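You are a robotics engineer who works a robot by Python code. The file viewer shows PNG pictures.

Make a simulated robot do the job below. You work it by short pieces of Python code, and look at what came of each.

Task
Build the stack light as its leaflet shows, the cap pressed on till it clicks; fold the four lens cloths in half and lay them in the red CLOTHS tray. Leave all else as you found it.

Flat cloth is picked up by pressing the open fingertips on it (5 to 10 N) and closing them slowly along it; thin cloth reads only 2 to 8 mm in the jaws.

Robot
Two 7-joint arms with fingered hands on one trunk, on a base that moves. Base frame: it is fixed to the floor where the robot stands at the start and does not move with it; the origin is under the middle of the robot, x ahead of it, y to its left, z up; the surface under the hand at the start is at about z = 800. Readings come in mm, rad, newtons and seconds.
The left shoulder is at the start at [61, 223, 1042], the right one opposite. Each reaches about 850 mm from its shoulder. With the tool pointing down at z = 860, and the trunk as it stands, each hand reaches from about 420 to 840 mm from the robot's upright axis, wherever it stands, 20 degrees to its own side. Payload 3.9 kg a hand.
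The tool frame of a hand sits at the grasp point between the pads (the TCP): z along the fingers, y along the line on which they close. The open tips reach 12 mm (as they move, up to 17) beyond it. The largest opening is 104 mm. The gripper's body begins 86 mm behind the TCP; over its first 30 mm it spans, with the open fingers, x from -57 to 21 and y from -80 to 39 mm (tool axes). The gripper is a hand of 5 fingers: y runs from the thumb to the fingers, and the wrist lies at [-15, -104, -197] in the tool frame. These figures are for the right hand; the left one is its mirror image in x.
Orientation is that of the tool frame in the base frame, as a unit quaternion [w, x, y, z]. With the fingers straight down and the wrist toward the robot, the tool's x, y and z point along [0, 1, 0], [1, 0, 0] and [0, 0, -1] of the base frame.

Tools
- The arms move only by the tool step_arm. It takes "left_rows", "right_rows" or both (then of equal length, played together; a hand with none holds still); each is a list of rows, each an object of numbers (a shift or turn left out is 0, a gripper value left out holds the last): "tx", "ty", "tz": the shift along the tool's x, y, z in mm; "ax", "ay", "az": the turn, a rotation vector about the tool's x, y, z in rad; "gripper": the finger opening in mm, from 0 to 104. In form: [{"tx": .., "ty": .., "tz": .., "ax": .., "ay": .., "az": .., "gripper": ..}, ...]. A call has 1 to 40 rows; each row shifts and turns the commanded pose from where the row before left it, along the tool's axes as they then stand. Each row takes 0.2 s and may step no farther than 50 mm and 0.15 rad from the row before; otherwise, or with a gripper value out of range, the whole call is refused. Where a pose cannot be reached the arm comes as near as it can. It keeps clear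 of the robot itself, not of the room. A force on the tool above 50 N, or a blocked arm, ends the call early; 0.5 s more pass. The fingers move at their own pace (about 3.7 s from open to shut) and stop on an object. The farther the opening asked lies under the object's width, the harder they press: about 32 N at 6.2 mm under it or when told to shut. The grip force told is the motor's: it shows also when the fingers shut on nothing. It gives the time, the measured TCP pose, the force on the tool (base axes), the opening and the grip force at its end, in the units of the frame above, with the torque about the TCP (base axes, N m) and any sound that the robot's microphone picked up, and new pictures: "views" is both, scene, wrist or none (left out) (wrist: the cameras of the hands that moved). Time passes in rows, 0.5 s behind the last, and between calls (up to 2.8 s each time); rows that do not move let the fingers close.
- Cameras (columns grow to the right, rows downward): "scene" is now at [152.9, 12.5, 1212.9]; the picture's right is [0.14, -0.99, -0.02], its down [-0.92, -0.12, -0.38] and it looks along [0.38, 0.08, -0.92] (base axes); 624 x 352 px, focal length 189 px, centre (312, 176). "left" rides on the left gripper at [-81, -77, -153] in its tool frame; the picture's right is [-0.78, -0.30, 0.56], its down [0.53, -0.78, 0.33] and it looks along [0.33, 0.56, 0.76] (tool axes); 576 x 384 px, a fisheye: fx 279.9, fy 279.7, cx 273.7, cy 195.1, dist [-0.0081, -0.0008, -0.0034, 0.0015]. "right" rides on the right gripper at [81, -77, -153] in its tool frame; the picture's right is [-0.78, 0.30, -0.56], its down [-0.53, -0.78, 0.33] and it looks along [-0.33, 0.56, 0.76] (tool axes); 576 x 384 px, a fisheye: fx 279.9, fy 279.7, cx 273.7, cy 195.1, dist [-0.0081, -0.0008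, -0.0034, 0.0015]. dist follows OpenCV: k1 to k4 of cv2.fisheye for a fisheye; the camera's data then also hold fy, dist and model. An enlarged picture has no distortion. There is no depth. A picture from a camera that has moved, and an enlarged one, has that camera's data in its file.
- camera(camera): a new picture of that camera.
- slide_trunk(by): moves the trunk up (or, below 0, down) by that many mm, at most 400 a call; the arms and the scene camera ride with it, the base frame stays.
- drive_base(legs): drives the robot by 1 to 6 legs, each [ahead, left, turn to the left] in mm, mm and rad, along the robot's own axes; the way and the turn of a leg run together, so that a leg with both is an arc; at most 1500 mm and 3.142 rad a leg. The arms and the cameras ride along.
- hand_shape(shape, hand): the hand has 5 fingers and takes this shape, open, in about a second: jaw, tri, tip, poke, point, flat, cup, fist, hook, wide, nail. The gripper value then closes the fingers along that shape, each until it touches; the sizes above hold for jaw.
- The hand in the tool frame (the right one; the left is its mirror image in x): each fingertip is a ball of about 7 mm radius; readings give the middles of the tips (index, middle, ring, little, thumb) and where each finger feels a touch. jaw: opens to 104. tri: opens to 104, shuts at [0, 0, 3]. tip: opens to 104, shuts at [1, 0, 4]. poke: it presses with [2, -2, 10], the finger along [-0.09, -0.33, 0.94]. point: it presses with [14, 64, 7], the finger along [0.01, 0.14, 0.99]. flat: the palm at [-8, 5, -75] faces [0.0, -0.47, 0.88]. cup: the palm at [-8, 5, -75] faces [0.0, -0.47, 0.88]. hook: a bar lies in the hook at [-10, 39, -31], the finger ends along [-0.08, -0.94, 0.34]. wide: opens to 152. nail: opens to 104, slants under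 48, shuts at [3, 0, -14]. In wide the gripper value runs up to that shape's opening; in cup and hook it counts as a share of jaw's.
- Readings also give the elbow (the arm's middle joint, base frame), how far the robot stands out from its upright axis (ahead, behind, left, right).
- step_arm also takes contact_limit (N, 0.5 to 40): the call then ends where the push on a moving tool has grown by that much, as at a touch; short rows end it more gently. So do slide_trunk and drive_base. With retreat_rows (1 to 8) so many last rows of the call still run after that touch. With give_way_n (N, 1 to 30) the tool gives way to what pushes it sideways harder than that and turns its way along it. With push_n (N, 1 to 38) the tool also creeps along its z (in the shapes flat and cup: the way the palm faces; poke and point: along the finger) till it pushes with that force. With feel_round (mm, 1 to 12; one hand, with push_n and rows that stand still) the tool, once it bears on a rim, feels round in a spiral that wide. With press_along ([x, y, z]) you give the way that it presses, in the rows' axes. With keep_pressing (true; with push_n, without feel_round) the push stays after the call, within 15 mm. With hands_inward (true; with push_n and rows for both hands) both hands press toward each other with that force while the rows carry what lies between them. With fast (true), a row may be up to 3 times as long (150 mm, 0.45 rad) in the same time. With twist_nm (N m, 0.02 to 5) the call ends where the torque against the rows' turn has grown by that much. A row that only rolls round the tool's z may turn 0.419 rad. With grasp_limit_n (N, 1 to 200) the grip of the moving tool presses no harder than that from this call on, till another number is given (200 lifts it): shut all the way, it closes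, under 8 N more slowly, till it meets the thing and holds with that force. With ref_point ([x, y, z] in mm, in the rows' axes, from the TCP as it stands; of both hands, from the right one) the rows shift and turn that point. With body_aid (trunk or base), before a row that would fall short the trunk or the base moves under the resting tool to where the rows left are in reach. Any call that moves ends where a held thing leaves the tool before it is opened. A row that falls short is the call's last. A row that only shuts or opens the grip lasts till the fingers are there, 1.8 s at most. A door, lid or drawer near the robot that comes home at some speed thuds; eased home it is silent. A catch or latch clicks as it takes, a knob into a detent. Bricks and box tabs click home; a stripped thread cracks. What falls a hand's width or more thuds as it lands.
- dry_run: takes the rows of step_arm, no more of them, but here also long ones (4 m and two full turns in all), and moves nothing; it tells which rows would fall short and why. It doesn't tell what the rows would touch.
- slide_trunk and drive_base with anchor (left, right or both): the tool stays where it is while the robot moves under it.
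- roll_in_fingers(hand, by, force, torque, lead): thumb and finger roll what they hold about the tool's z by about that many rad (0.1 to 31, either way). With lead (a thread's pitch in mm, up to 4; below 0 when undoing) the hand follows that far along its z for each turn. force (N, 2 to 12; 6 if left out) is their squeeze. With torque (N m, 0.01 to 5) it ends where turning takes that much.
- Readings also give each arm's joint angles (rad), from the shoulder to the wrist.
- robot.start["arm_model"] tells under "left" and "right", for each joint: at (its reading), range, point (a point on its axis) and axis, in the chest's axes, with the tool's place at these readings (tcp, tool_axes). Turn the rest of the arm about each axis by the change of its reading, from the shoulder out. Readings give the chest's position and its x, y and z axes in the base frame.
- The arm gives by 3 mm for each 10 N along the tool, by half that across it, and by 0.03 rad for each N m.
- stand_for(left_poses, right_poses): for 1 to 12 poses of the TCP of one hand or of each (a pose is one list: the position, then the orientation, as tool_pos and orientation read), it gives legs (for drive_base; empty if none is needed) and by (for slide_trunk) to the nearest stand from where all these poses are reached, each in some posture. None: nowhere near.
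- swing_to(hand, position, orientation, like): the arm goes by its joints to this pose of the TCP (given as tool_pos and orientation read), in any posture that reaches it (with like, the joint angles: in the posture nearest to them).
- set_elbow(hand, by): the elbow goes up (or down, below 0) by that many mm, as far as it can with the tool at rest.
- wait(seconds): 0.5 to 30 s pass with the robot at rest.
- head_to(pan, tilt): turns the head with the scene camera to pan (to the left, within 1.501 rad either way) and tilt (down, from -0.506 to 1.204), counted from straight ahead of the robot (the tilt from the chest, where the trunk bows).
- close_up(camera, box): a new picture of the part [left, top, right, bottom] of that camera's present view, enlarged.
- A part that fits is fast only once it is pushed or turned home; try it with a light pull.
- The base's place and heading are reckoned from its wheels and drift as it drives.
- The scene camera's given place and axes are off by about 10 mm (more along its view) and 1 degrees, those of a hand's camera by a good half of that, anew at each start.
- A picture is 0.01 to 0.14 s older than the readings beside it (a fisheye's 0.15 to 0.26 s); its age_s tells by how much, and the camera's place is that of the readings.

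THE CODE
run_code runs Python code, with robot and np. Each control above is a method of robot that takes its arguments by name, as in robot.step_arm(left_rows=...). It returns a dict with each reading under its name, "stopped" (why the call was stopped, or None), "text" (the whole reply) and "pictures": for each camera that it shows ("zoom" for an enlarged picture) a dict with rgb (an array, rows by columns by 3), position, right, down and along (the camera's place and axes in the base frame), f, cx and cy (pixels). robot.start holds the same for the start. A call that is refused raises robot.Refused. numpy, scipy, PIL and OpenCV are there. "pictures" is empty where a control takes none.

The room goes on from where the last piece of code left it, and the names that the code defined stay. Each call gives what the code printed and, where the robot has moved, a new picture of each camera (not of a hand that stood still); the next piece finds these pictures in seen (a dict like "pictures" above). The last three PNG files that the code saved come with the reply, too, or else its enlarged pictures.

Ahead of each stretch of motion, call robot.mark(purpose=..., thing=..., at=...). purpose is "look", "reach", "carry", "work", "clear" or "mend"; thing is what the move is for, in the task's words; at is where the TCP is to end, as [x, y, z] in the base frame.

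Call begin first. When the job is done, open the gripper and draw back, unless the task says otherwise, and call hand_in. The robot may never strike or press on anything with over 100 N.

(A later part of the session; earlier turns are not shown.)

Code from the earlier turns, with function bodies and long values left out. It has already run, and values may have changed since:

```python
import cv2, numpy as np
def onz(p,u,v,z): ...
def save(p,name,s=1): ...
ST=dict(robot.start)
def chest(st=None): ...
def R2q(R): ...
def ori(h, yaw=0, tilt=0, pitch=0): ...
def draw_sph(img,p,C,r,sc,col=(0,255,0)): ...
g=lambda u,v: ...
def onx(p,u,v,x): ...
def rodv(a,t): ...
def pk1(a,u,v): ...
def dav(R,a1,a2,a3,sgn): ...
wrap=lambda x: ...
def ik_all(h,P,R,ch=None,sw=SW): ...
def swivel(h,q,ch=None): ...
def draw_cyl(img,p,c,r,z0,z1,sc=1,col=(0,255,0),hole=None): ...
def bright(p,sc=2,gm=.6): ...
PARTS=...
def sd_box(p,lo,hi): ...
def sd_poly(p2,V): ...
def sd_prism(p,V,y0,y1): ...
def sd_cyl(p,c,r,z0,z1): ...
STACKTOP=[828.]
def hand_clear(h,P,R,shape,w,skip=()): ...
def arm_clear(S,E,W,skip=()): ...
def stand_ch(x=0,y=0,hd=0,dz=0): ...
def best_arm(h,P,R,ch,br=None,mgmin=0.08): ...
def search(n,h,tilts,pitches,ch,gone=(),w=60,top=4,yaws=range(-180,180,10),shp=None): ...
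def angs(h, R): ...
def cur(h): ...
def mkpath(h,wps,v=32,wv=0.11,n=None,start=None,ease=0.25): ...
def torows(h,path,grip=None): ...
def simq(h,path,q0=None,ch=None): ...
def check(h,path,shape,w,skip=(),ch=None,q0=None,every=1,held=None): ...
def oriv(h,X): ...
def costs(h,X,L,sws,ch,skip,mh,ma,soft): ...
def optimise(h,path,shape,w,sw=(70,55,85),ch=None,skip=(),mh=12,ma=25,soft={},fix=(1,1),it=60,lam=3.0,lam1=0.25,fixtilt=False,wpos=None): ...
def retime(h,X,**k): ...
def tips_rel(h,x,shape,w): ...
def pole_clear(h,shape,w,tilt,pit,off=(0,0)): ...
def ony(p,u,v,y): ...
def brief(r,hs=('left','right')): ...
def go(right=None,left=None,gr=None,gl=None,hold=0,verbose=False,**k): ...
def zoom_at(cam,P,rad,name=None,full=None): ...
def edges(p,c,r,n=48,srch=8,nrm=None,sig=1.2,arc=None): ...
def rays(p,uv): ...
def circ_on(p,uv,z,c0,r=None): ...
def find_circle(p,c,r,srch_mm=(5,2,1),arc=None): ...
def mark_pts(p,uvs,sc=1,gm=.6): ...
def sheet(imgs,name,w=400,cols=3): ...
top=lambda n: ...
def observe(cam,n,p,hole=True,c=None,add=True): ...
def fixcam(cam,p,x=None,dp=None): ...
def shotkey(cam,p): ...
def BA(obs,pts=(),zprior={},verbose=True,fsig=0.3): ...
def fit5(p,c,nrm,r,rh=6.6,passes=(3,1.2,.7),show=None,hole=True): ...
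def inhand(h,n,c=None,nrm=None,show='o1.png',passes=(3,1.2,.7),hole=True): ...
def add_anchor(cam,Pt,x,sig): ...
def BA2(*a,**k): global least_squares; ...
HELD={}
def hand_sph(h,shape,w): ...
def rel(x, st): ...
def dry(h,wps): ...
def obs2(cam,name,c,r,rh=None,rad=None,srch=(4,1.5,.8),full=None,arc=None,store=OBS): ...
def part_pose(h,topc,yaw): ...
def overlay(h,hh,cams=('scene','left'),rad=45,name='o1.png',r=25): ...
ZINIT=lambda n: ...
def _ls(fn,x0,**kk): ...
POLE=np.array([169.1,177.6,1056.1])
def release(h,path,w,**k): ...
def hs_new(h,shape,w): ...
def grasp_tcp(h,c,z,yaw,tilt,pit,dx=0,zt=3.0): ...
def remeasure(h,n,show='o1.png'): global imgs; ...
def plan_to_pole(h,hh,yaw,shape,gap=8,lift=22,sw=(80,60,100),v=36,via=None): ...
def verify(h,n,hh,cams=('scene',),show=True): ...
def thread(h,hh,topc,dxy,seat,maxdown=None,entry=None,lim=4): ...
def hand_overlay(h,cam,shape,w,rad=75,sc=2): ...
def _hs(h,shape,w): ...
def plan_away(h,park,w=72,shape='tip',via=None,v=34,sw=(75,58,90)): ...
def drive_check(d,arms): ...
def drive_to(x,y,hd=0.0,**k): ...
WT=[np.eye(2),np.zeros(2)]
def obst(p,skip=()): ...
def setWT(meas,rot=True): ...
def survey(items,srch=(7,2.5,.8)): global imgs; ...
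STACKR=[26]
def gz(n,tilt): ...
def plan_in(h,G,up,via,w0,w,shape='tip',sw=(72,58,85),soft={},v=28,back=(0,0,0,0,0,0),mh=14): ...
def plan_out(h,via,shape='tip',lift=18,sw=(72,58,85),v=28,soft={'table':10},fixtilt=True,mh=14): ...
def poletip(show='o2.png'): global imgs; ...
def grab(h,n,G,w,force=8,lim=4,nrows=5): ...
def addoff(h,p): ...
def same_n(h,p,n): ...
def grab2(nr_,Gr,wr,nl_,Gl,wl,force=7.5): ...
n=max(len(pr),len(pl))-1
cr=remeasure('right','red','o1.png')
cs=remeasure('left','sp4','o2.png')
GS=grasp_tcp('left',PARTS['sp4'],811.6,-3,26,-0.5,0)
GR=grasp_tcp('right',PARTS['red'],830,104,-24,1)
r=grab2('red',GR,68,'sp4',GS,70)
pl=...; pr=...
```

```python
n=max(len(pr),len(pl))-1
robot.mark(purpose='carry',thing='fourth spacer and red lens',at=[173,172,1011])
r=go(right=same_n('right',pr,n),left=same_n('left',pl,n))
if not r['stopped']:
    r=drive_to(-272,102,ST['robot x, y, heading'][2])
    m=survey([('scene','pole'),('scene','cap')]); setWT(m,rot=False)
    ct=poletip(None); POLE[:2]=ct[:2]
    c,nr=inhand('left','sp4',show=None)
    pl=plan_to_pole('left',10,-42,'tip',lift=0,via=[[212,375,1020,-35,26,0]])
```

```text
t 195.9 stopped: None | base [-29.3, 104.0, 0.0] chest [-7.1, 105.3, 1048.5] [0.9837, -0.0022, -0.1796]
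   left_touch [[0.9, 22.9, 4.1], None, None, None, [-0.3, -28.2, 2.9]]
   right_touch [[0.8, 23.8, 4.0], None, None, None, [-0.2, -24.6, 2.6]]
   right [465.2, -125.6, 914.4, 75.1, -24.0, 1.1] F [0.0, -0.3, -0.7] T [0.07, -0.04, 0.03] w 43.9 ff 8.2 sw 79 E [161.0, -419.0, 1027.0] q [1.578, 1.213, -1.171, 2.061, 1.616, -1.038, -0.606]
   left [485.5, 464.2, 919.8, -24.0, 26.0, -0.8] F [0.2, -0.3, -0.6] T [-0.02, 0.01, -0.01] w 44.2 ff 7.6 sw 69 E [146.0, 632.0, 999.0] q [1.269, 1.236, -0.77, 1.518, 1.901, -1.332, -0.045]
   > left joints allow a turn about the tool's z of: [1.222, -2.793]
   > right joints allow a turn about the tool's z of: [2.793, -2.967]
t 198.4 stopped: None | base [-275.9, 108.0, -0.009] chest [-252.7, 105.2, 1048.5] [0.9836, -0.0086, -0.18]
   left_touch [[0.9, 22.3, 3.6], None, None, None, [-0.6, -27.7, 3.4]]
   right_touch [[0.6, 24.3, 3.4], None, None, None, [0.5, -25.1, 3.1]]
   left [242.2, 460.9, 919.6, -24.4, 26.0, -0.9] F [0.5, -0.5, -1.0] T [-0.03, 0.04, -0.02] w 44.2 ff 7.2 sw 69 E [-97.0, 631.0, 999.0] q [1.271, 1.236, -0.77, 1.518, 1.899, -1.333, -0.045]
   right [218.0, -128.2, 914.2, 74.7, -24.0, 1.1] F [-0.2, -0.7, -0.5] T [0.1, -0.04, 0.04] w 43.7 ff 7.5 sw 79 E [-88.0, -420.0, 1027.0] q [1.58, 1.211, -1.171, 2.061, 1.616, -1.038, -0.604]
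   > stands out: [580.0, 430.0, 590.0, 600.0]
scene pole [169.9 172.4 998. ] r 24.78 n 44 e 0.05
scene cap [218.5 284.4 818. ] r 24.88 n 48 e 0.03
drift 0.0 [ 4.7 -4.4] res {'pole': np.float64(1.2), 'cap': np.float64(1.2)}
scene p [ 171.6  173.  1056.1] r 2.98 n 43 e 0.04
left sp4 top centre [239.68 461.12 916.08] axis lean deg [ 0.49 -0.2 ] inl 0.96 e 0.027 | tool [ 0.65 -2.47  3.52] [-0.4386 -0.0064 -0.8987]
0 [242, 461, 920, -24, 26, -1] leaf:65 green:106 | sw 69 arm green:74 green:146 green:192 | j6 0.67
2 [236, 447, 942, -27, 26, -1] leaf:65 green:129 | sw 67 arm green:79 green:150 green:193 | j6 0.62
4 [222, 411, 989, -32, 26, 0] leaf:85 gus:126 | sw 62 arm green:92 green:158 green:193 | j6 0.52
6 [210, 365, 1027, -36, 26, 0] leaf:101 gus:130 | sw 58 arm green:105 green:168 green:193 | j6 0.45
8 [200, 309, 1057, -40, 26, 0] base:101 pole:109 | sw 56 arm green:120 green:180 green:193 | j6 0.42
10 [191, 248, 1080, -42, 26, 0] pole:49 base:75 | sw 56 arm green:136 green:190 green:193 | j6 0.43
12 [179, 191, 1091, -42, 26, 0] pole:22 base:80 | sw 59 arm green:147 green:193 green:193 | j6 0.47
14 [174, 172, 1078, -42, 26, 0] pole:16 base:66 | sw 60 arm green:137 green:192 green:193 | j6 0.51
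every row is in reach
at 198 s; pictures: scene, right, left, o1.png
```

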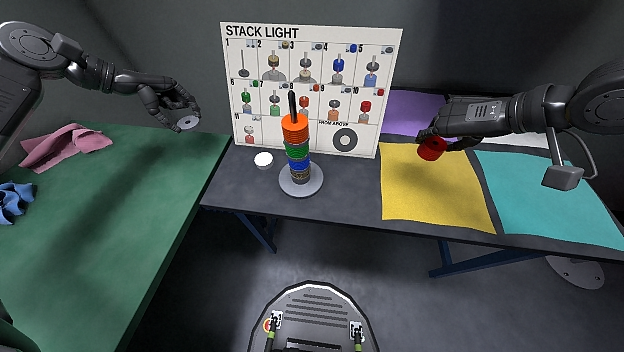

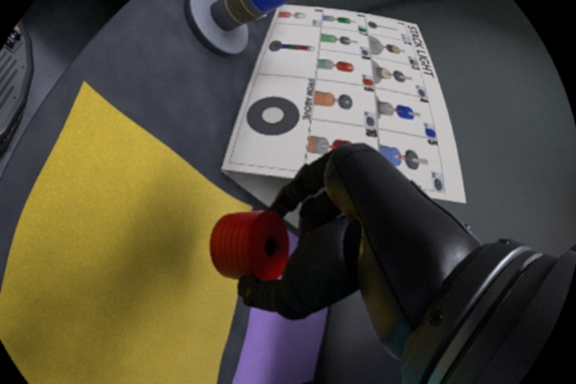

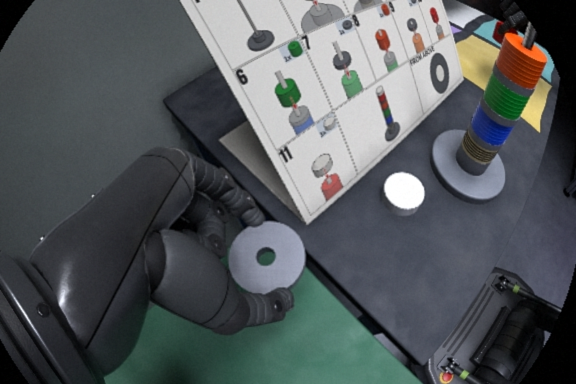

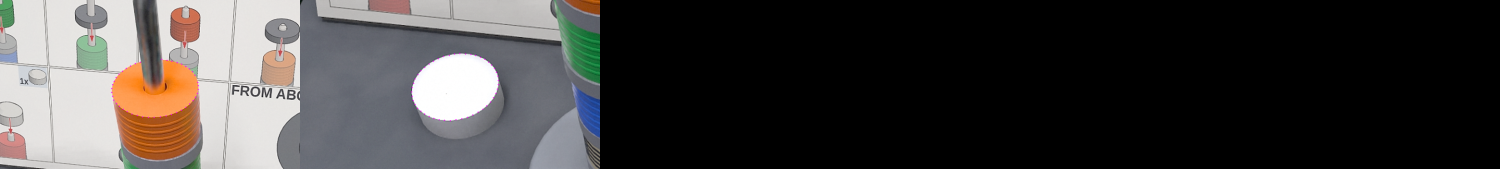

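```python
robot.mark(purpose='carry',thing='fourth spacer',at=[173,172,1011])
r=go(left=addoff('left',pl))
c,nr,out=verify('left','sp4',10)
```

```text
t 202.5 stopped: None | base [-275.9, 108.0, -0.009] chest [-252.3, 104.1, 1047.9] [0.9835, -0.0084, -0.181]
   left_touch [[1.3, 23.2, 3.9], None, None, None, [-1.1, -27.9, 2.8]]
   right_touch [[0.3, 24.4, 3.9], None, None, None, [-1.4, -24.5, 3.4]]
   left [172.6, 172.2, 1078.4, -41.9, 26.2, -0.0] F [0.6, -0.2, -0.9] T [-0.06, 0.09, -0.06] w 44.2 ff 7.0 sw 60 E [51.0, 521.0, 1054.0] q [1.751, 0.688, -0.859, 1.782, 1.813, -1.496, 0.614]
   > left joints allow a turn about the tool's z of: [1.92, -2.443]
left sp4 top centre [ 170.54  173.12 1074.78] axis lean deg [0.1  0.38] inl 0.95 e 0.022 | tool [ 0.7  -2.41  3.59] [-0.4358 -0.0061 -0.9   ]
  scene [ 172.18  173.25 1074.92] [0.04 0.32] 0.93 0.027 bottom off pole [0.57 0.16]
at 203 s; pictures: scene, left, o1.png
```

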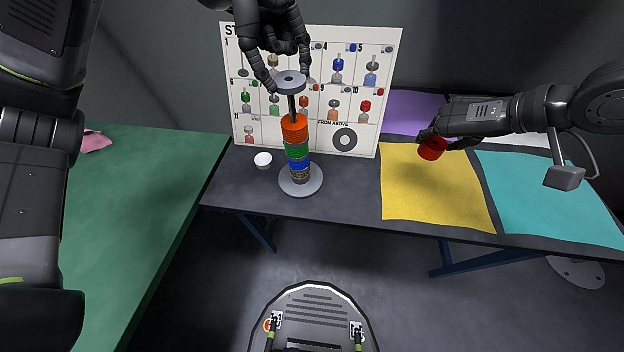

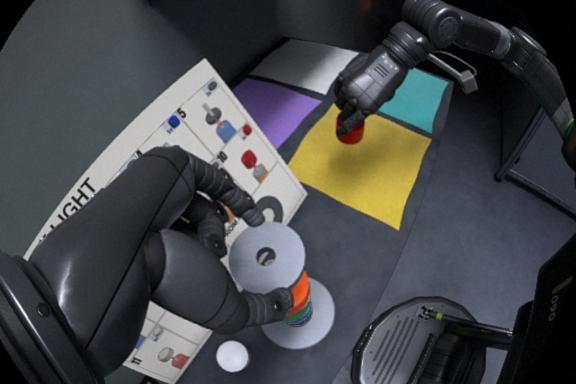

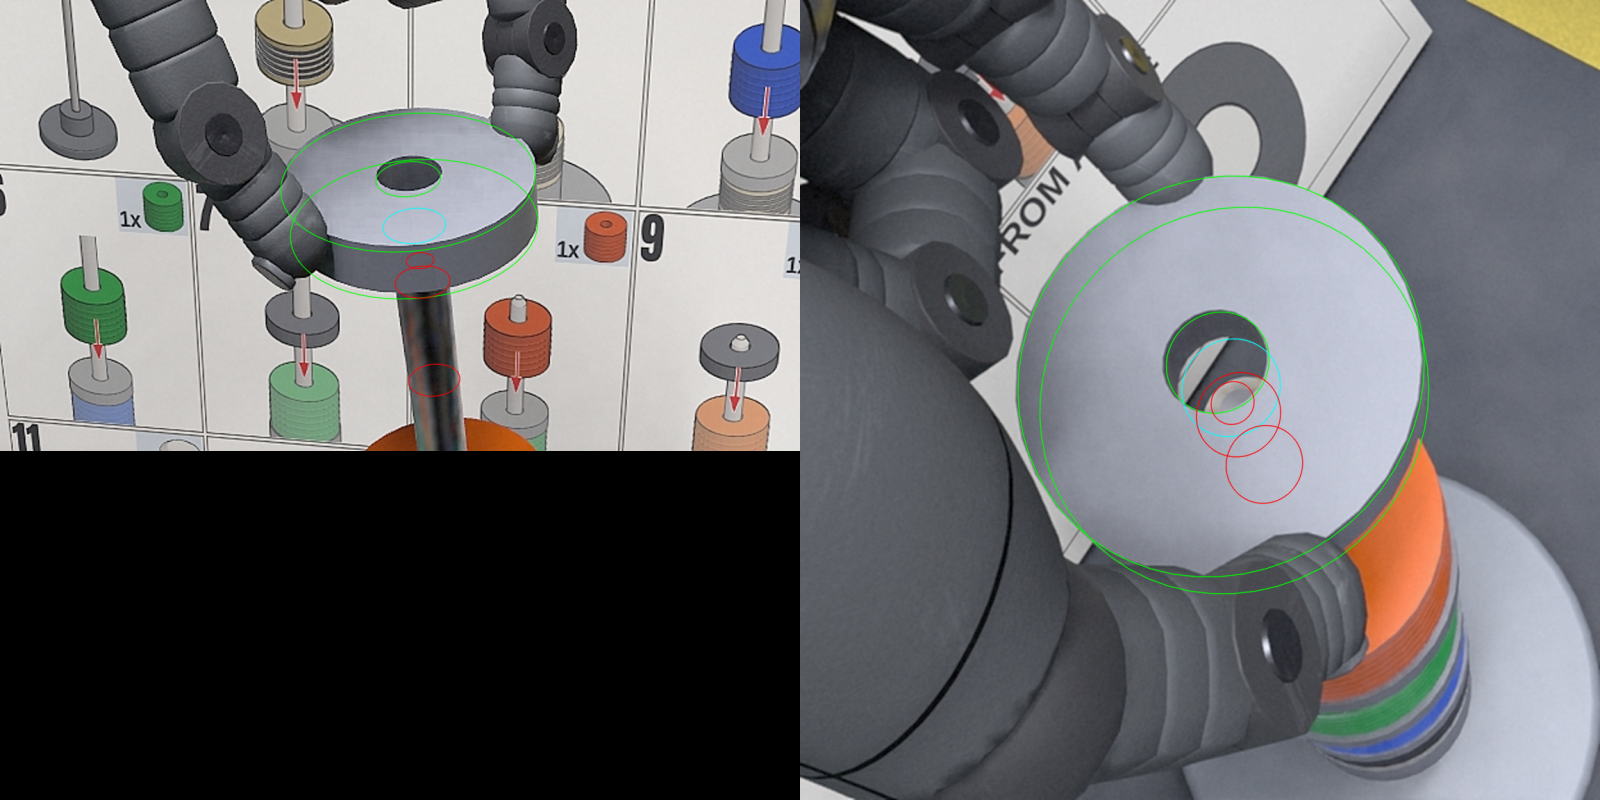

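```python
r=thread('left',10,c+[0,0,.3],(-0.5,-0.1),997.5)
FS=fixcam('scene',robot.camera(camera='scene')['pictures']['scene'])
pz=zoom_at('scene',[235,330,810],70,full=FS); q=fixcam('scene',pz); save(bright(pz,2,.7),'o1.png')
pz2=zoom_at('scene',[235,0,810],70,full=FS); q2=fixcam('scene',pz2); save(bright(pz2,2,.7),'o2.png')
```

```text
t 204.0 stopped: None | base [-275.9, 108.0, -0.009] chest [-252.3, 104.2, 1047.9] [0.9835, -0.0084, -0.181]
   left_touch [[0.4, 22.9, 4.4], None, None, None, [-1.2, -27.9, 1.9]]
   right_touch [[1.3, 24.0, 4.0], None, None, None, [-0.8, -24.3, 2.5]]
   left [172.4, 172.6, 1054.4, -41.9, 26.2, -0.0] F [0.6, -0.2, -0.8] T [-0.04, 0.07, -0.06] w 44.2 ff 7.7 sw 61 E [47.0, 528.0, 1039.0] q [1.693, 0.712, -0.864, 1.831, 1.789, -1.459, 0.606]
   > left joints allow a turn about the tool's z of: [1.92, -2.618]
t 205.2 stopped: None | base [-275.9, 108.0, -0.009] chest [-252.4, 104.1, 1047.9] [0.9835, -0.0084, -0.1809]
   left_touch [[0.9, 23.1, 4.0], None, None, None, [-1.0, -28.2, 3.0]]
   right_touch [[1.1, 23.6, 3.9], None, None, None, [0.3, -24.6, 3.9]]
   left [172.0, 172.7, 1011.1, -41.9, 26.2, -0.0] F [0.7, -0.8, -0.9] T [-0.04, 0.06, -0.05] w 44.2 ff 7.5 sw 63 E [37.0, 538.0, 1014.0] q [1.59, 0.752, -0.88, 1.904, 1.735, -1.391, 0.586]
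   > left joints allow a turn about the tool's z of: [2.094, -2.967]
at 205 s; pictures: scene, left, o1.png, o2.png
```

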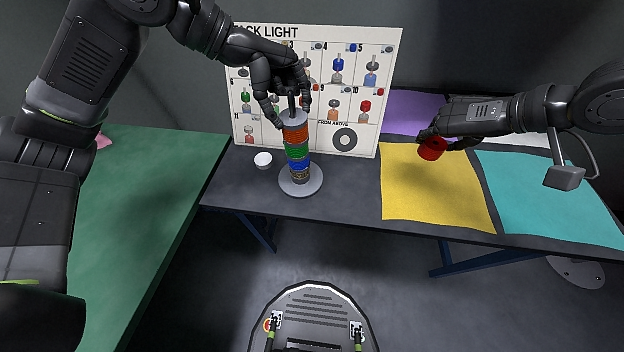

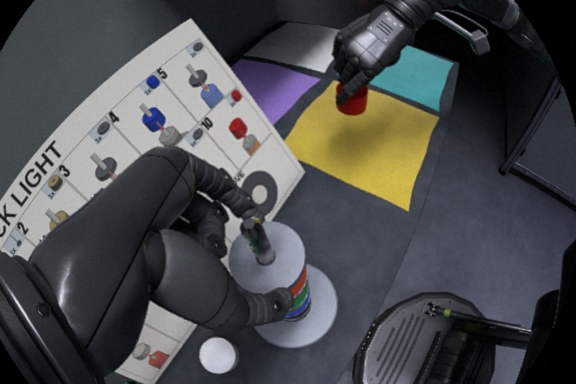

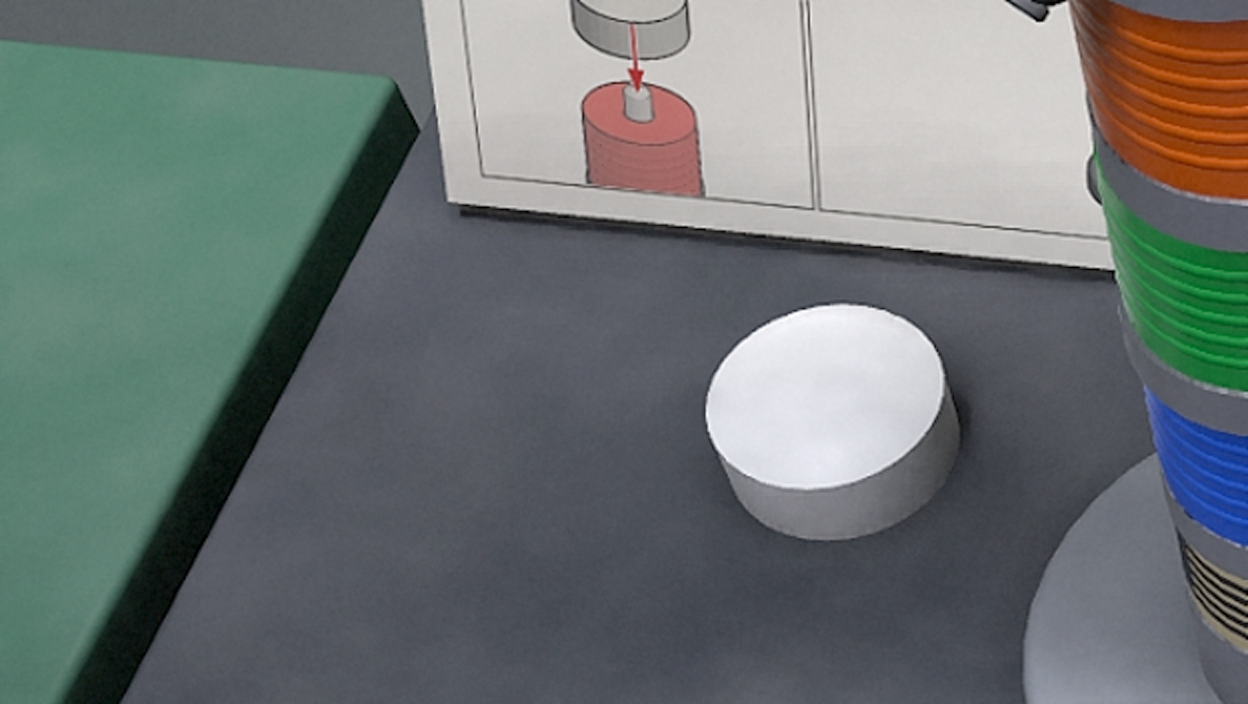

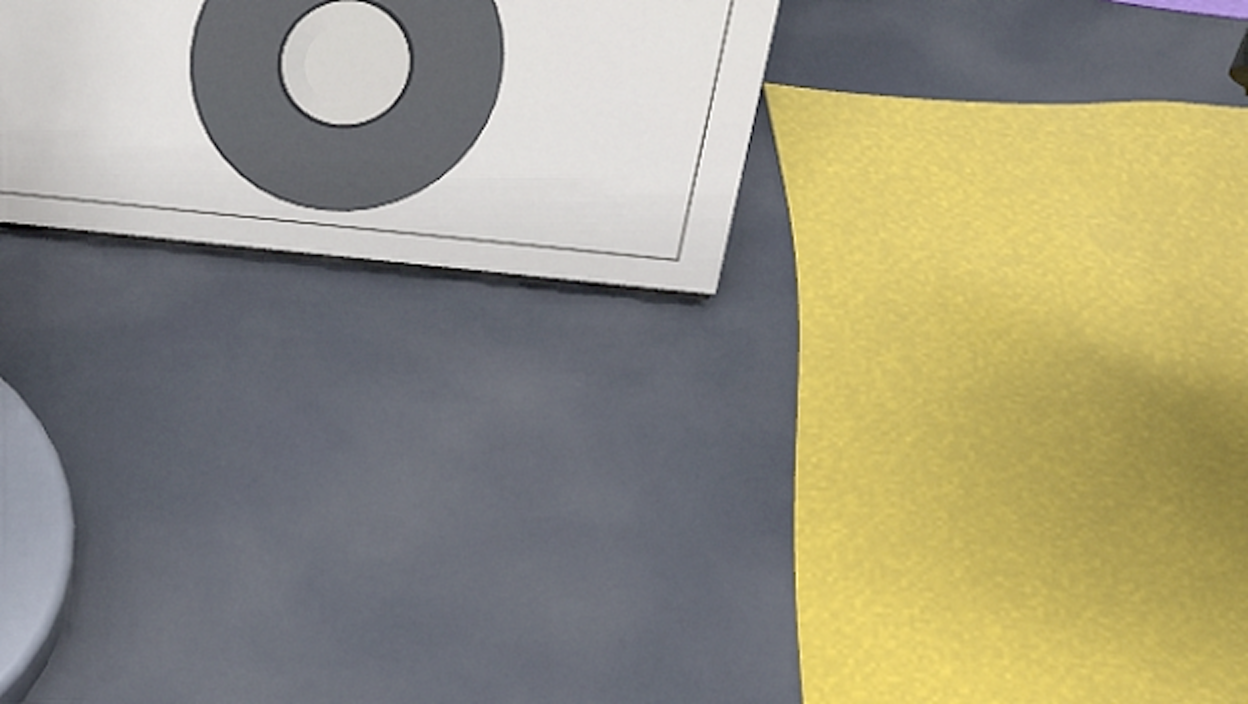

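```python
A_=onz(q,*g(448,202),806);B_=onz(q2,*g(716,294),806); print(A_.round(1),B_.round(1),onz(q,*g(460,212),800).round(1),'cap bottom',onz(q,*g(830,540),800).round(1))
LB=[A_,B_]
_obst2=obst
def obst(p,skip=()):
    o=_obst2(p,skip)
    if 'leaf' in o:
        pm=p.copy(); pm[...,:2]=(p[...,:2]-WT[1])@WT[0]; pm[...,0]-=0.027*pm[...,1]
        o['leaf']=sd_prism(pm,[(LX-4,800),(LX+8,800),(411,1061),(402,1068)],-27,388)
        if 'foot' in o: o['foot']=sd_box(pm,[LX-2,-27,790],[450,388,805])
        if 'gus' in o: o['gus']=np.minimum(*[sd_prism(pm,[(LX+6,800),(440,800),(388,1025)],y-4,y+4) for y in(56,304)])
    return o
am=(np.array([A_[:2],B_[:2]])-WT[1])@WT[0]; LX=float((am[:,0]-0.027*am[:,1]).min()); print(am,LX)
hs_keep=dict(HELD); HELD.pop('left'); STACKTOP[0]=1042.
res=[]
for shp in('tri','tip'):
  for tilt in(-15,-8,0,8,15):
    for pit in(0,5):
      for yaw in range(-120,30,10):
        x=grasp_tcp('left',PARTS['cap'],813,yaw,tilt,pit);R=ori('left',*x[3:]); c_=hand_clear('left',x[:3],R,shp,64,('cap','table')); k=min(c_,key=c_.get)
        if c_[k]<4: continue
        a=best_arm('left',x[:3],R,chest())
        if a is None: continue
        res.append((round(c_[k]),k,shp,yaw,tilt,pit,round(a[0])))
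res.sort(reverse=True); 
for x in res[:24]: print(x)
for tilt in(-15,-8,0,8):
    print(tilt,[(yaw,(lambda k:None if k is None else k['mg'].reshape(4,3).max(0).round(2).tolist())(ik_all('left',np.array([171,173,1070.]),ori('left',yaw,tilt,0),sw=np.radians([50,65,80.])))) for yaw in(-40,-60,-80)])
HELD.update(hs_keep)
```

```text
[276.  390.7 806. ] [256.9 -27.6 806. ] [278.5 390.9 800. ] cap bottom [193.8 281.6 800. ]
[[271.38142789 395.13337373]
 [252.27062812 -23.20360003]] 252.89712531595046
(24, 'base', 'tip', -80, -15, 5, 148)
(23, 'leaf', 'tip', -70, -15, 5, 149)
(22, 'leaf', 'tip', -70, -15, 0, 132)
(22, 'leaf', 'tip', -80, -8, 5, 130)
(22, 'base', 'tip', -80, -15, 0, 142)
(21, 'leaf', 'tip', -70, -8, 5, 146)
(21, 'leaf', 'tip', -80, -8, 0, 131)
(20, 'base', 'tip', -90, -8, 5, 112)
(19, 'base', 'tip', -90, -15, 5, 132)
(18, 'leaf', 'tip', -70, -8, 0, 139)
(18, 'foot', 'tip', -60, -8, 5, 146)
(18, 'foot', 'tip', -60, -15, 5, 137)
(18, 'base', 'tri', -80, -8, 5, 130)
(18, 'base', 'tip', -90, -8, 0, 115)
(17, 'leaf', 'tip', -90, 0, 5, 88)
(17, 'foot', 'tri', -70, -15, 5, 149)
(17, 'base', 'tri', -80, -15, 5, 148)
(17, 'base', 'tip', -90, -15, 0, 135)
(17, 'base', 'tip', -100, 0, 5, 70)
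(17, 'base', 'tip', -100, -8, 5, 94)
(17, 'base', 'tip', -100, -15, 5, 114)
(16, 'leaf', 'tip', -60, -8, 0, 130)
(16, 'leaf', 'tip', -60, -15, 0, 121)
(16, 'leaf', 'tip', -90, 0, 0, 91)
-15 [(-40, [-0.13, 0.08, 0.3]), (-60, [0.09, 0.31, 0.54]), (-80, [0.24, 0.46, 0.62])]
-8 [(-40, [-0.04, 0.18, 0.4]), (-60, [0.14, 0.36, 0.58]), (-80, [0.24, 0.45, 0.65])]
0 [(-40, [0.07, 0.29, 0.51]), (-60, [0.2, 0.41, 0.63]), (-80, [0.23, 0.43, 0.62])]
8 [(-40, [0.17, 0.39, 0.61]), (-60, [0.25, 0.45, 0.65]), (-80, [0.22, 0.4, 0.58])]
at 205 s; pictures: none, as the robot has not moved
```

```python
HELD.pop('left'); STACKTOP[0]=1007.5; STACKR[0]=26
GC=grasp_tcp('left',PARTS['cap'],813,-75,-5,1)
pl,ql=plan_away('left',GC+[0,0,24,0,0,0],w=68,via=[[215,275,950,-58,10,1]],v=28,sw=(68,55,85))
check('left',mkpath('left',[GC],start=pl[-1],n=2,ease=0),'tip',68,q0=ql)
c,nr=inhand('right','red',show=None)
for yaw in(50,65,80,95):
    tg=part_pose('right',[POLE[0],POLE[1],POLE[2]+42],yaw); k=ik_all('right',tg[:3],ori('right',*tg[3:]),sw=np.radians([60,75,90.])); print(yaw,k['mg'].reshape(4,3).max(0).round(2))
```

```text
0 [172, 173, 1011, -42, 26, 0] base:8 pole:10 | sw 63 arm green:86 pole:148 pole:148 | j4 0.61
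2 [188, 189, 1017, -42, 26, 0] base:13 pole:32 | sw 62 arm green:92 pole:164 pole:164 | j6 0.59
4 [216, 225, 1003, -47, 22, 0] base:43 pole:63 | sw 61 arm green:92 green:161 pole:184 | j6 0.54
6 [225, 250, 958, -55, 14, 0] base:55 leaf:64 | sw 62 arm green:72 green:144 leaf:174 | j6 0.55
8 [224, 266, 908, -63, 6, 1] leaf:47 base:50 | sw 65 arm green:47 green:125 leaf:158 | j6 0.61
10 [221, 278, 860, -71, -1, 1] cap:32 leaf:34 | sw 68 arm green:22 green:107 leaf:146 | j4 0.67
12 [219, 283, 837, -75, -5, 1] cap:14 table:26 | sw 69 arm green:12 green:100 leaf:141 | j4 0.64
every row is in reach
0 [219, 283, 837, -75, -5, 1] cap:14 table:26 | sw 69 arm green:12 green:100 leaf:141 | j4 0.64
1 [219, 283, 825, -75, -5, 1] cap:7 table:14 | sw 70 arm green:8 green:95 leaf:135 | j4 0.64
2 [219, 283, 813, -75, -5, 1] table:2 cap:7 | sw 70 arm green:3 green:91 leaf:129 | j4 0.65
right red top centre [ 219.03 -128.92  917.7 ] axis lean deg [-0.49  0.57] inl 0.85 e 0.051 | tool [-2.14  0.63 -2.42] [-0.3983  0.0278 -0.9169]
50 [-0.03  0.15  0.34]
65 [0.15 0.34 0.55]
80 [0.31 0.52 0.72]
95 [0.44 0.64 0.76]
at 205 s; pictures: scene, 448_zoom.png
```

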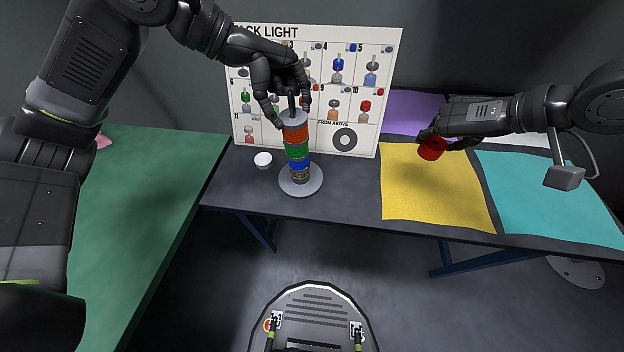

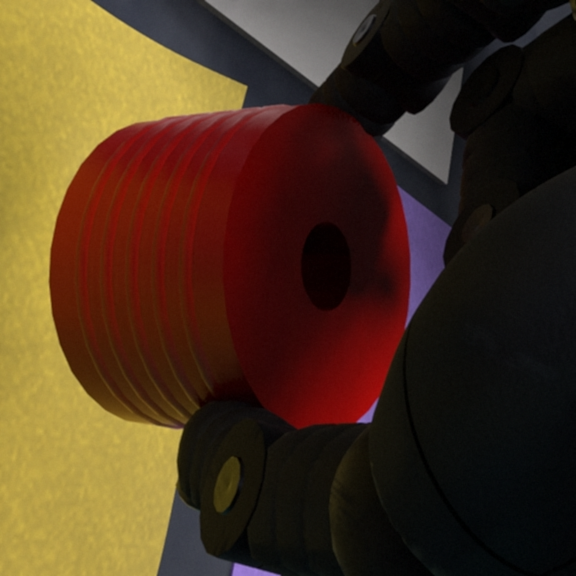

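```python
robot.mark(purpose='reach',thing='cap',at=GC[:3].round().tolist())
r=release('left',pl,68)
cc=remeasure('left','cap','o2.png')
ct=poletip(None); print(ct-POLE); POLE[:2]=ct[:2]
pr=plan_to_pole('right',34,85,'tip',lift=0,via=[[200,-35,1020,80,-23.5,1.5]])
```

```text
t 209.6 stopped: None | base [-275.9, 108.0, -0.009] chest [-252.4, 104.5, 1047.6] [0.9834, -0.0084, -0.181]
   right_touch [[1.5, 23.8, 4.1], None, None, None, [-1.2, -25.2, 4.0]]
   left [218.3, 284.4, 836.9, -75.0, -5.0, 0.8] F [0.4, 0.0, -0.4] T [-0.03, 0.04, -0.01] w 69.2 ff 0.0 sw 69 E [-29.0, 584.0, 951.0] q [1.229, 0.953, -0.908, 1.881, 1.599, -1.246, -0.536]
   > left joints allow a turn about the tool's z of: [2.793, -2.967]
left cap [217.8 285.9 818. ] r 24.79 n 48 e 0.03
moved by [-0.7  1.6]
scene p [ 171.4  173.1 1056.1] r 3.00 n 43 e 0.03
[-0.14887705  0.11400564  0.        ]
0 [218, -129, 914, 75, -24, 1] table:83 leaf:95 | sw 79 arm table:112 shelf:186 shelf:186 | j4 0.45
2 [214, -115, 935, 76, -24, 1] leaf:95 table:104 | sw 78 arm table:108 shelf:180 shelf:180 | j4 0.45
4 [208, -79, 979, 78, -24, 1] leaf:100 table:148 | sw 75 arm table:109 shelf:171 shelf:171 | j4 0.47
6 [200, -35, 1020, 80, -23, 2] leaf:119 base:138 | sw 73 arm table:129 shelf:173 shelf:173 | j4 0.50
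8 [193, 16, 1057, 82, -23, 2] pole:105 base:107 | sw 74 arm table:160 shelf:176 shelf:176 | j4 0.57
10 [185, 72, 1087, 84, -23, 2] pole:67 base:74 | sw 77 arm shelf:182 shelf:189 shelf:189 | j4 0.66
12 [177, 131, 1105, 85, -23, 2] pole:24 base:67 | sw 81 arm shelf:186 shelf:198 shelf:213 | j6 0.67
14 [171, 168, 1103, 85, -23, 2] pole:18 base:64 | sw 84 arm shelf:189 shelf:201 shelf:223 | j6 0.69
15 [170, 173, 1095, 85, -23, 2] pole:15 base:57 | sw 85 arm shelf:190 shelf:201 pole:215 | j6 0.70
every row is in reach
at 210 s; pictures: scene, left, o2.png
```

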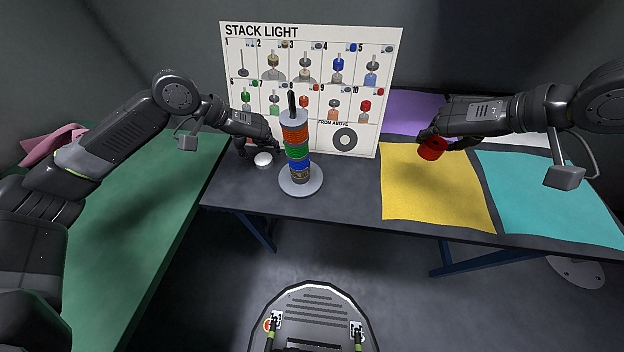

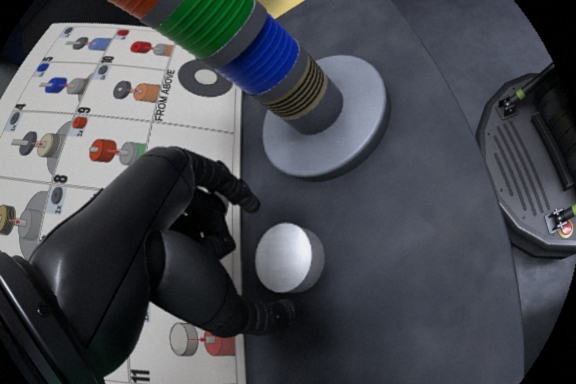

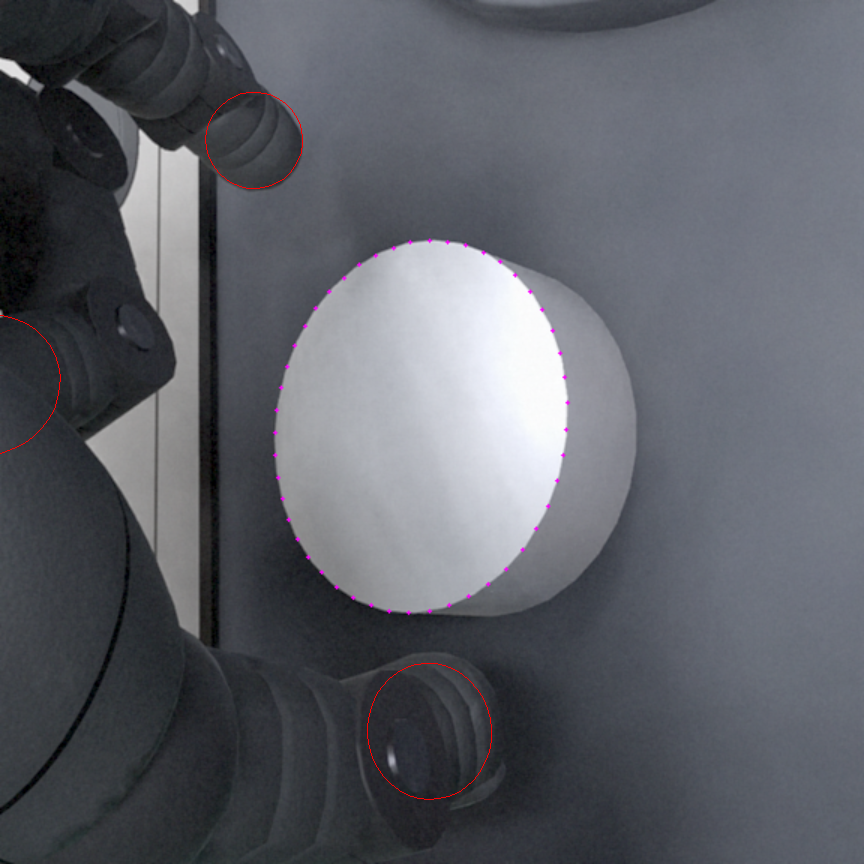

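```python
robot.mark(purpose='carry',thing='red lens',at=[170,173,1039])
r=go(right=addoff('right',pr))
c,nr,out=verify('right','red',34)
```

```text
t 213.1 stopped: None | base [-275.9, 108.0, -0.009] chest [-252.4, 105.8, 1048.3] [0.9836, -0.0087, -0.1804]
   right_touch [[0.6, 23.9, 4.5], None, None, None, [-1.4, -24.7, 3.3]]
   right [169.0, 174.0, 1094.8, 85.2, -23.5, 1.6] F [-0.4, -0.2, -0.8] T [0.08, -0.09, -0.01] w 42.8 ff 7.5 sw 85 E [78.0, -207.0, 1155.0] q [2.091, 0.321, -1.182, 1.758, 1.611, -1.3, -0.065]
   > right joints allow a turn about the tool's z of: [2.967, -2.094]
right red top centre [ 170.27  174.11 1098.09] axis lean deg [ 0.08 -0.26] inl 0.88 e 0.046 | tool [-1.89  0.33 -2.42] [-0.4026  0.0247 -0.9151]
  scene [ 171.38  174.3  1097.05] [ 0.08 -0.16] 0.91 0.040 bottom off pole [-0.11  1.25]
at 213 s; pictures: scene, right, o1.png
```

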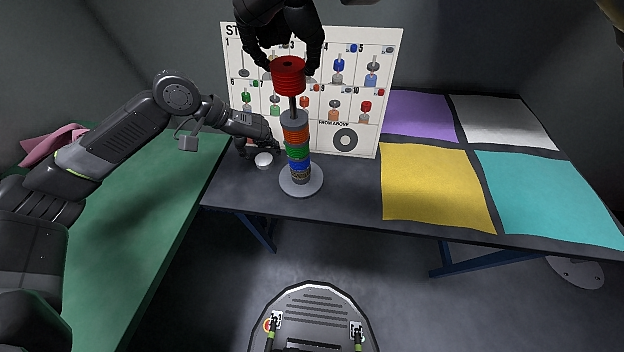

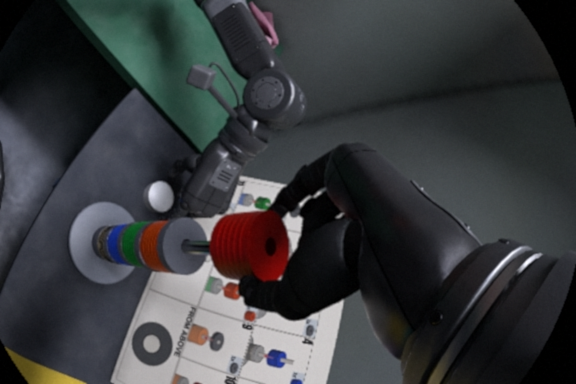

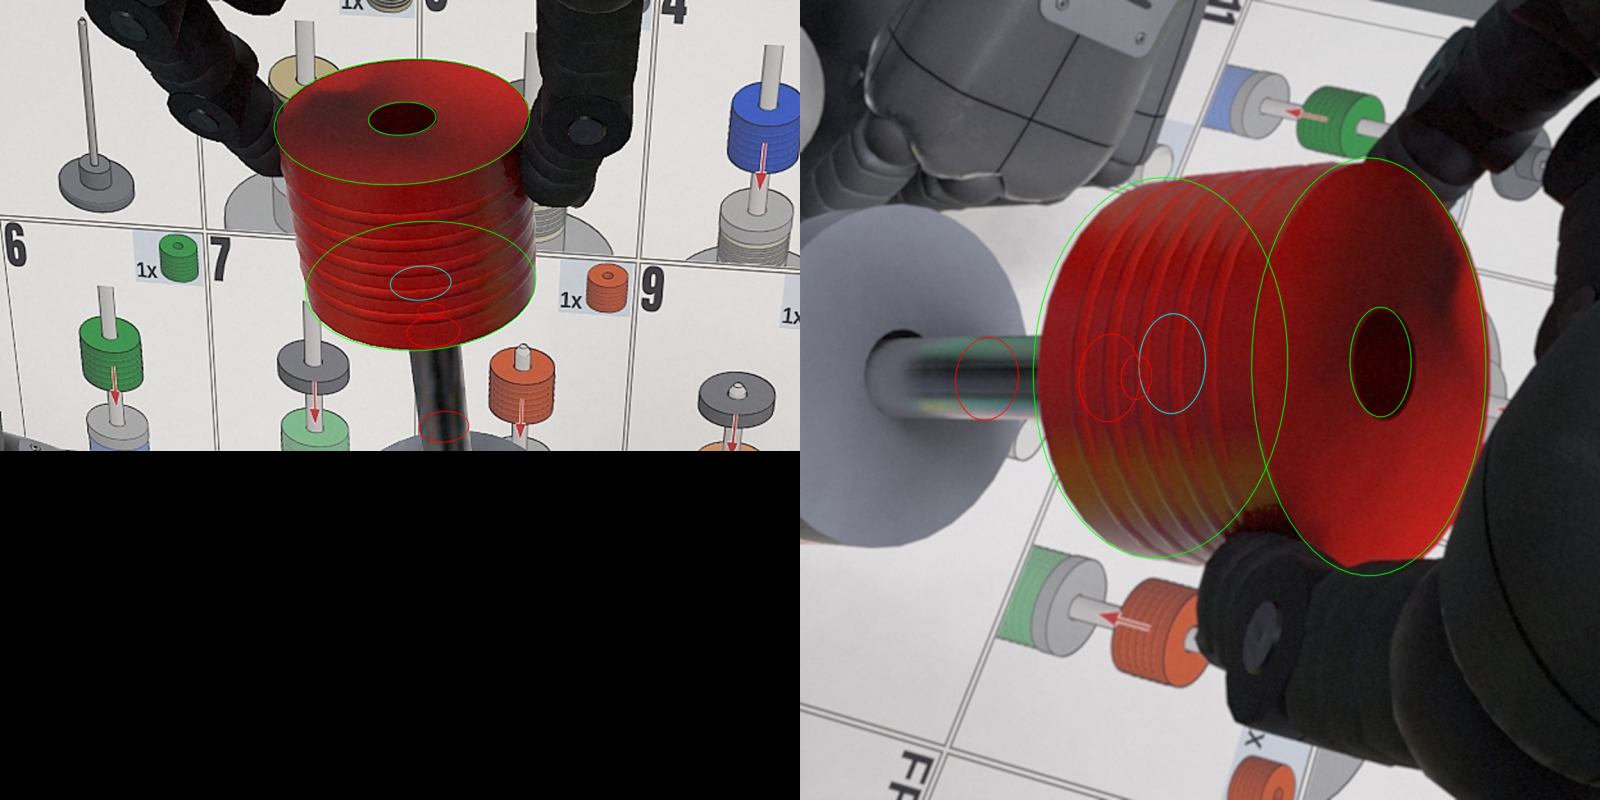

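```python
r=thread('right',34,np.array([171,174,1097.5]),(0.1,-1.2),1007.3)
c,nr=inhand('right','red')
HELD.pop('right'); STACKTOP[0]=1041.5; STACKR[0]=25
a=cur('right'); PARK_R=np.array([190,-170,960,45,0,0.])
pr=mkpath('right',[a+[0,-1,16,0,0,0],a+[0,-14,40,-3,1,0],a+[2,-90,48,-12,8,0],PARK_R],v=34)
check('right',pr,'tip',68); print(robot.dry_run(right_rows=torows('right',pr))['text'].split('\n')[0])
```

```text
t 215.4 stopped: None | base [-275.9, 108.0, -0.009] chest [-252.2, 105.9, 1048.3] [0.9835, -0.0087, -0.1806]
   right_touch [[0.7, 24.1, 4.5], None, None, None, [-1.4, -25.2, 3.0]]
   right [169.4, 172.3, 1073.8, 85.2, -23.5, 1.7] F [-0.3, -0.2, -0.3] T [0.04, -0.05, 0.01] w 42.8 ff 7.3 sw 85 E [81.0, -213.0, 1142.0] q [2.051, 0.34, -1.199, 1.81, 1.571, -1.276, -0.044]
   > right joints allow a turn about the tool's z of: [2.967, -2.269]
t 216.3 stopped: None | base [-275.9, 108.0, -0.009] chest [-252.0, 105.9, 1048.2] [0.9835, -0.0087, -0.1808]
   right_touch [[1.3, 24.0, 3.6], None, None, None, [-1.3, -24.0, 3.2]]
   right [168.9, 172.4, 1039.1, 85.2, -23.6, 1.7] F [0.2, -0.2, -0.2] T [0.1, -0.07, 0.01] w 42.8 ff 7.8 sw 85 E [85.0, -219.0, 1123.0] q [1.991, 0.36, -1.234, 1.881, 1.499, -1.236, -0.007]
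   > right joints allow a turn about the tool's z of: [2.967, -2.443]
right red top centre [ 170.29  172.65 1042.52] axis lean deg [-0.06 -0.22] inl 0.81 e 0.056 | tool [-2.02  0.5  -2.36] [-0.4009  0.0269 -0.9157]
0 [169, 172, 1039, 85, -24, 2] base:8 pole:9 | sw 85 arm base:162 pole:169 pole:169 | j4 0.64
1 [169, 172, 1047, 85, -24, 2] base:8 pole:16 | sw 85 arm base:167 pole:175 pole:175 | j4 0.65
2 [169, 170, 1062, 85, -24, 2] base:15 pole:26 | sw 85 arm base:178 pole:189 pole:189 | j4 0.68
3 [169, 156, 1080, 82, -22, 2] pole:22 base:28 | sw 85 arm shelf:193 shelf:203 pole:209 | j4 0.70
4 [169, 129, 1085, 78, -20, 2] pole:19 base:33 | sw 83 arm shelf:191 shelf:203 shelf:219 | j6 0.66
5 [170, 95, 1087, 75, -17, 2] base:38 pole:39 | sw 81 arm shelf:189 shelf:199 shelf:209 | j6 0.63
6 [172, 64, 1086, 71, -14, 2] base:56 pole:66 | sw 79 arm shelf:188 shelf:195 shelf:197 | j6 0.60
7 [173, 35, 1083, 68, -12, 2] base:79 pole:93 | sw 77 arm shelf:187 shelf:187 shelf:187 | j6 0.59
8 [175, 6, 1076, 64, -10, 2] base:105 pole:119 | sw 75 arm shelf:180 shelf:180 shelf:180 | j6 0.57
9 [176, -23, 1067, 61, -8, 1] shelf:129 base:130 | sw 74 arm table:175 shelf:177 shelf:177 | j6 0.57
10 [178, -51, 1054, 58, -6, 1] shelf:118 base:155 | sw 73 arm table:163 shelf:174 shelf:174 | j6 0.57
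11 [181, -79, 1038, 55, -4, 1] shelf:115 leaf:151 | sw 72 arm table:150 shelf:171 shelf:171 | j4 0.57
12 [183, -106, 1019, 52, -3, 1] shelf:124 leaf:143 | sw 72 arm table:140 shelf:168 shelf:168 | j4 0.56
13 [186, -132, 998, 49, -2, 0] shelf:136 leaf:140 | sw 73 arm table:134 shelf:166 shelf:166 | j4 0.56
14 [188, -151, 980, 47, -1, 0] leaf:140 shelf:147 | sw 74 arm table:132 shelf:165 shelf:165 | j4 0.56
15 [189, -164, 967, 46, 0, 0] leaf:142 shelf:151 | sw 75 arm table:133 shelf:166 shelf:166 | j4 0.56
16 [190, -170, 960, 45, 0, 0] leaf:144 table:149 | sw 76 arm table:134 shelf:166 shelf:166 | j4 0.56
every row is in reach
at 216 s; pictures: scene, right, o1.png
```

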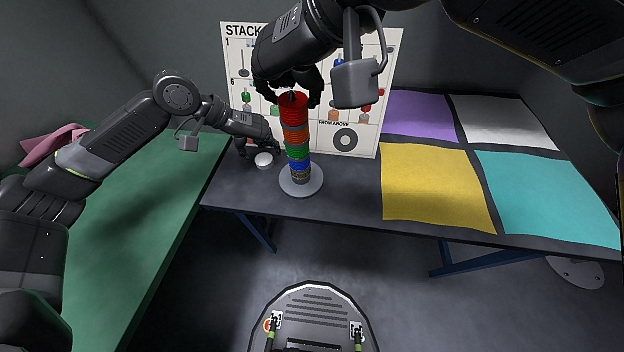

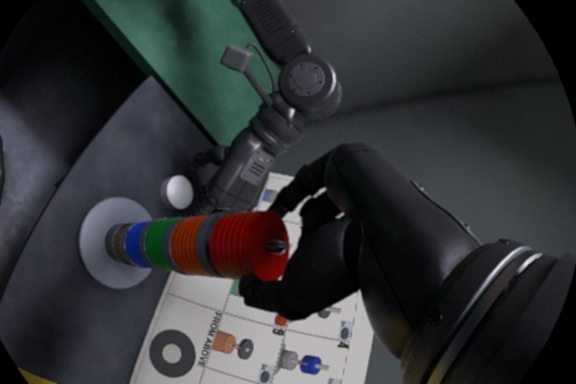

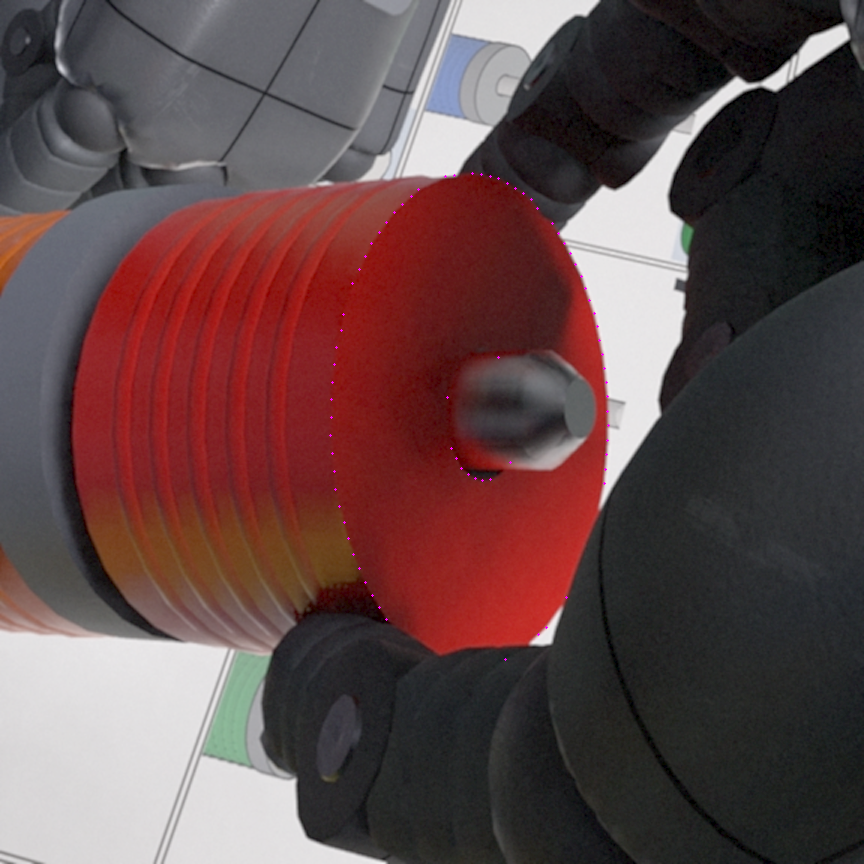

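```python
a=cur('right'); PARK_R=np.array([175,-90,1030,50,20,0.])
pr=mkpath('right',[a+[0,-1,16,0,0,0],a+[0,-14,40,-3,2,0],a+[2,-100,44,-14,16,0],PARK_R],v=32)
check('right',pr,'tip',68,every=3); print(robot.dry_run(right_rows=torows('right',pr))['text'].split('\n')[0])
robot.mark(purpose='clear',thing='red lens',at=PARK_R[:3].tolist())
r=release('right',pr,68)
robot.mark(purpose='reach',thing='cap',at=GC[:3].round().tolist())
PARTS['cap'][:2]=[218.0,285.3]
GC=grasp_tcp('left',PARTS['cap'],813,-75,-4,0)
r,c,nr=grab('left','cap',GC,68,force=14)
```

```text
0 [169, 172, 1039, 85, -24, 2] base:8 pole:9 | sw 85 arm base:162 pole:169 pole:169 | j4 0.64
3 [169, 153, 1080, 81, -21, 2] pole:20 base:29 | sw 84 arm shelf:191 shelf:201 pole:211 | j6 0.69
6 [171, 66, 1083, 70, -7, 2] base:52 pole:62 | sw 76 arm shelf:170 shelf:173 shelf:173 | j6 0.59
9 [173, -16, 1066, 60, 7, 1] shelf:112 base:125 | sw 71 arm shelf:137 shelf:137 shelf:137 | j6 0.55
12 [175, -83, 1034, 51, 19, 0] shelf:108 leaf:148 | sw 69 arm shelf:121 shelf:121 shelf:121 | j6 0.56
13 [175, -90, 1030, 50, 20, 0] shelf:108 leaf:149 | sw 69 arm shelf:119 shelf:119 shelf:119 | j6 0.56
every row is in reach
t 221.4 stopped: None | base [-275.9, 108.0, -0.009] chest [-252.5, 104.6, 1048.3] [0.9836, -0.0085, -0.1803]
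   right [174.4, -89.3, 1030.9, 49.8, 19.9, -0.2] F [-0.6, -0.5, -0.4] T [0.12, -0.08, -0.04] w 69.7 ff 0.0 sw 70 E [-34.0, -390.0, 1062.0] q [1.806, 1.019, -1.087, 1.759, 2.049, -1.443, 0.091]
   > right joints allow a turn about the tool's z of: [2.967, -1.396]
t 222.9 stopped: None | base [-275.9, 108.0, -0.009] chest [-252.4, 104.6, 1048.3] [0.9836, -0.0084, -0.1804]
   left [218.4, 284.2, 813.0, -74.9, -4.0, 0.1] F [0.4, 0.1, -0.3] T [-0.05, 0.05, -0.03] w 69.2 ff 0.0 sw 70 E [-30.0, 581.0, 943.0] q [1.19, 0.941, -0.927, 1.861, 1.576, -1.225, -0.555]
   > left joints allow a turn about the tool's z of: [2.793, -2.967]
t 225.1 stopped: None | base [-275.9, 108.0, -0.009] chest [-252.5, 104.6, 1048.3] [0.9836, -0.0085, -0.1803]
   left_mean force [0.49, 0.1, -0.3]
   left_touch [[0.5, 23.1, 4.0], None, None, None, [-1.9, -26.6, 3.4]]
   right_mean force [-0.47, -0.57, -0.26]
   left [218.2, 284.2, 812.8, -74.9, -4.0, 0.1] F [0.6, 0.0, -0.2] T [-0.02, 0.08, -0.04] w 41.9 ff 14.2 sw 70 E [-31.0, 581.0, 943.0] q [1.189, 0.942, -0.927, 1.862, 1.574, -1.223, -0.555]
[[0.4, 26.9, 4.0], [7.7, -4.9, -55.0], [25.1, -7.5, -63.0], [35.6, -7.3, -68.0], [0.0, -31.0, 3.2]]
left cap top centre [218.73 285.64 816.59] axis lean deg [0.14 0.06] inl 0.96 e 0.032 | tool [ 0.65 -1.41 -3.93] [ 7.220e-02 -8.000e-04 -9.974e-01]
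at 225 s; pictures: scene, right, left, o1.png
```

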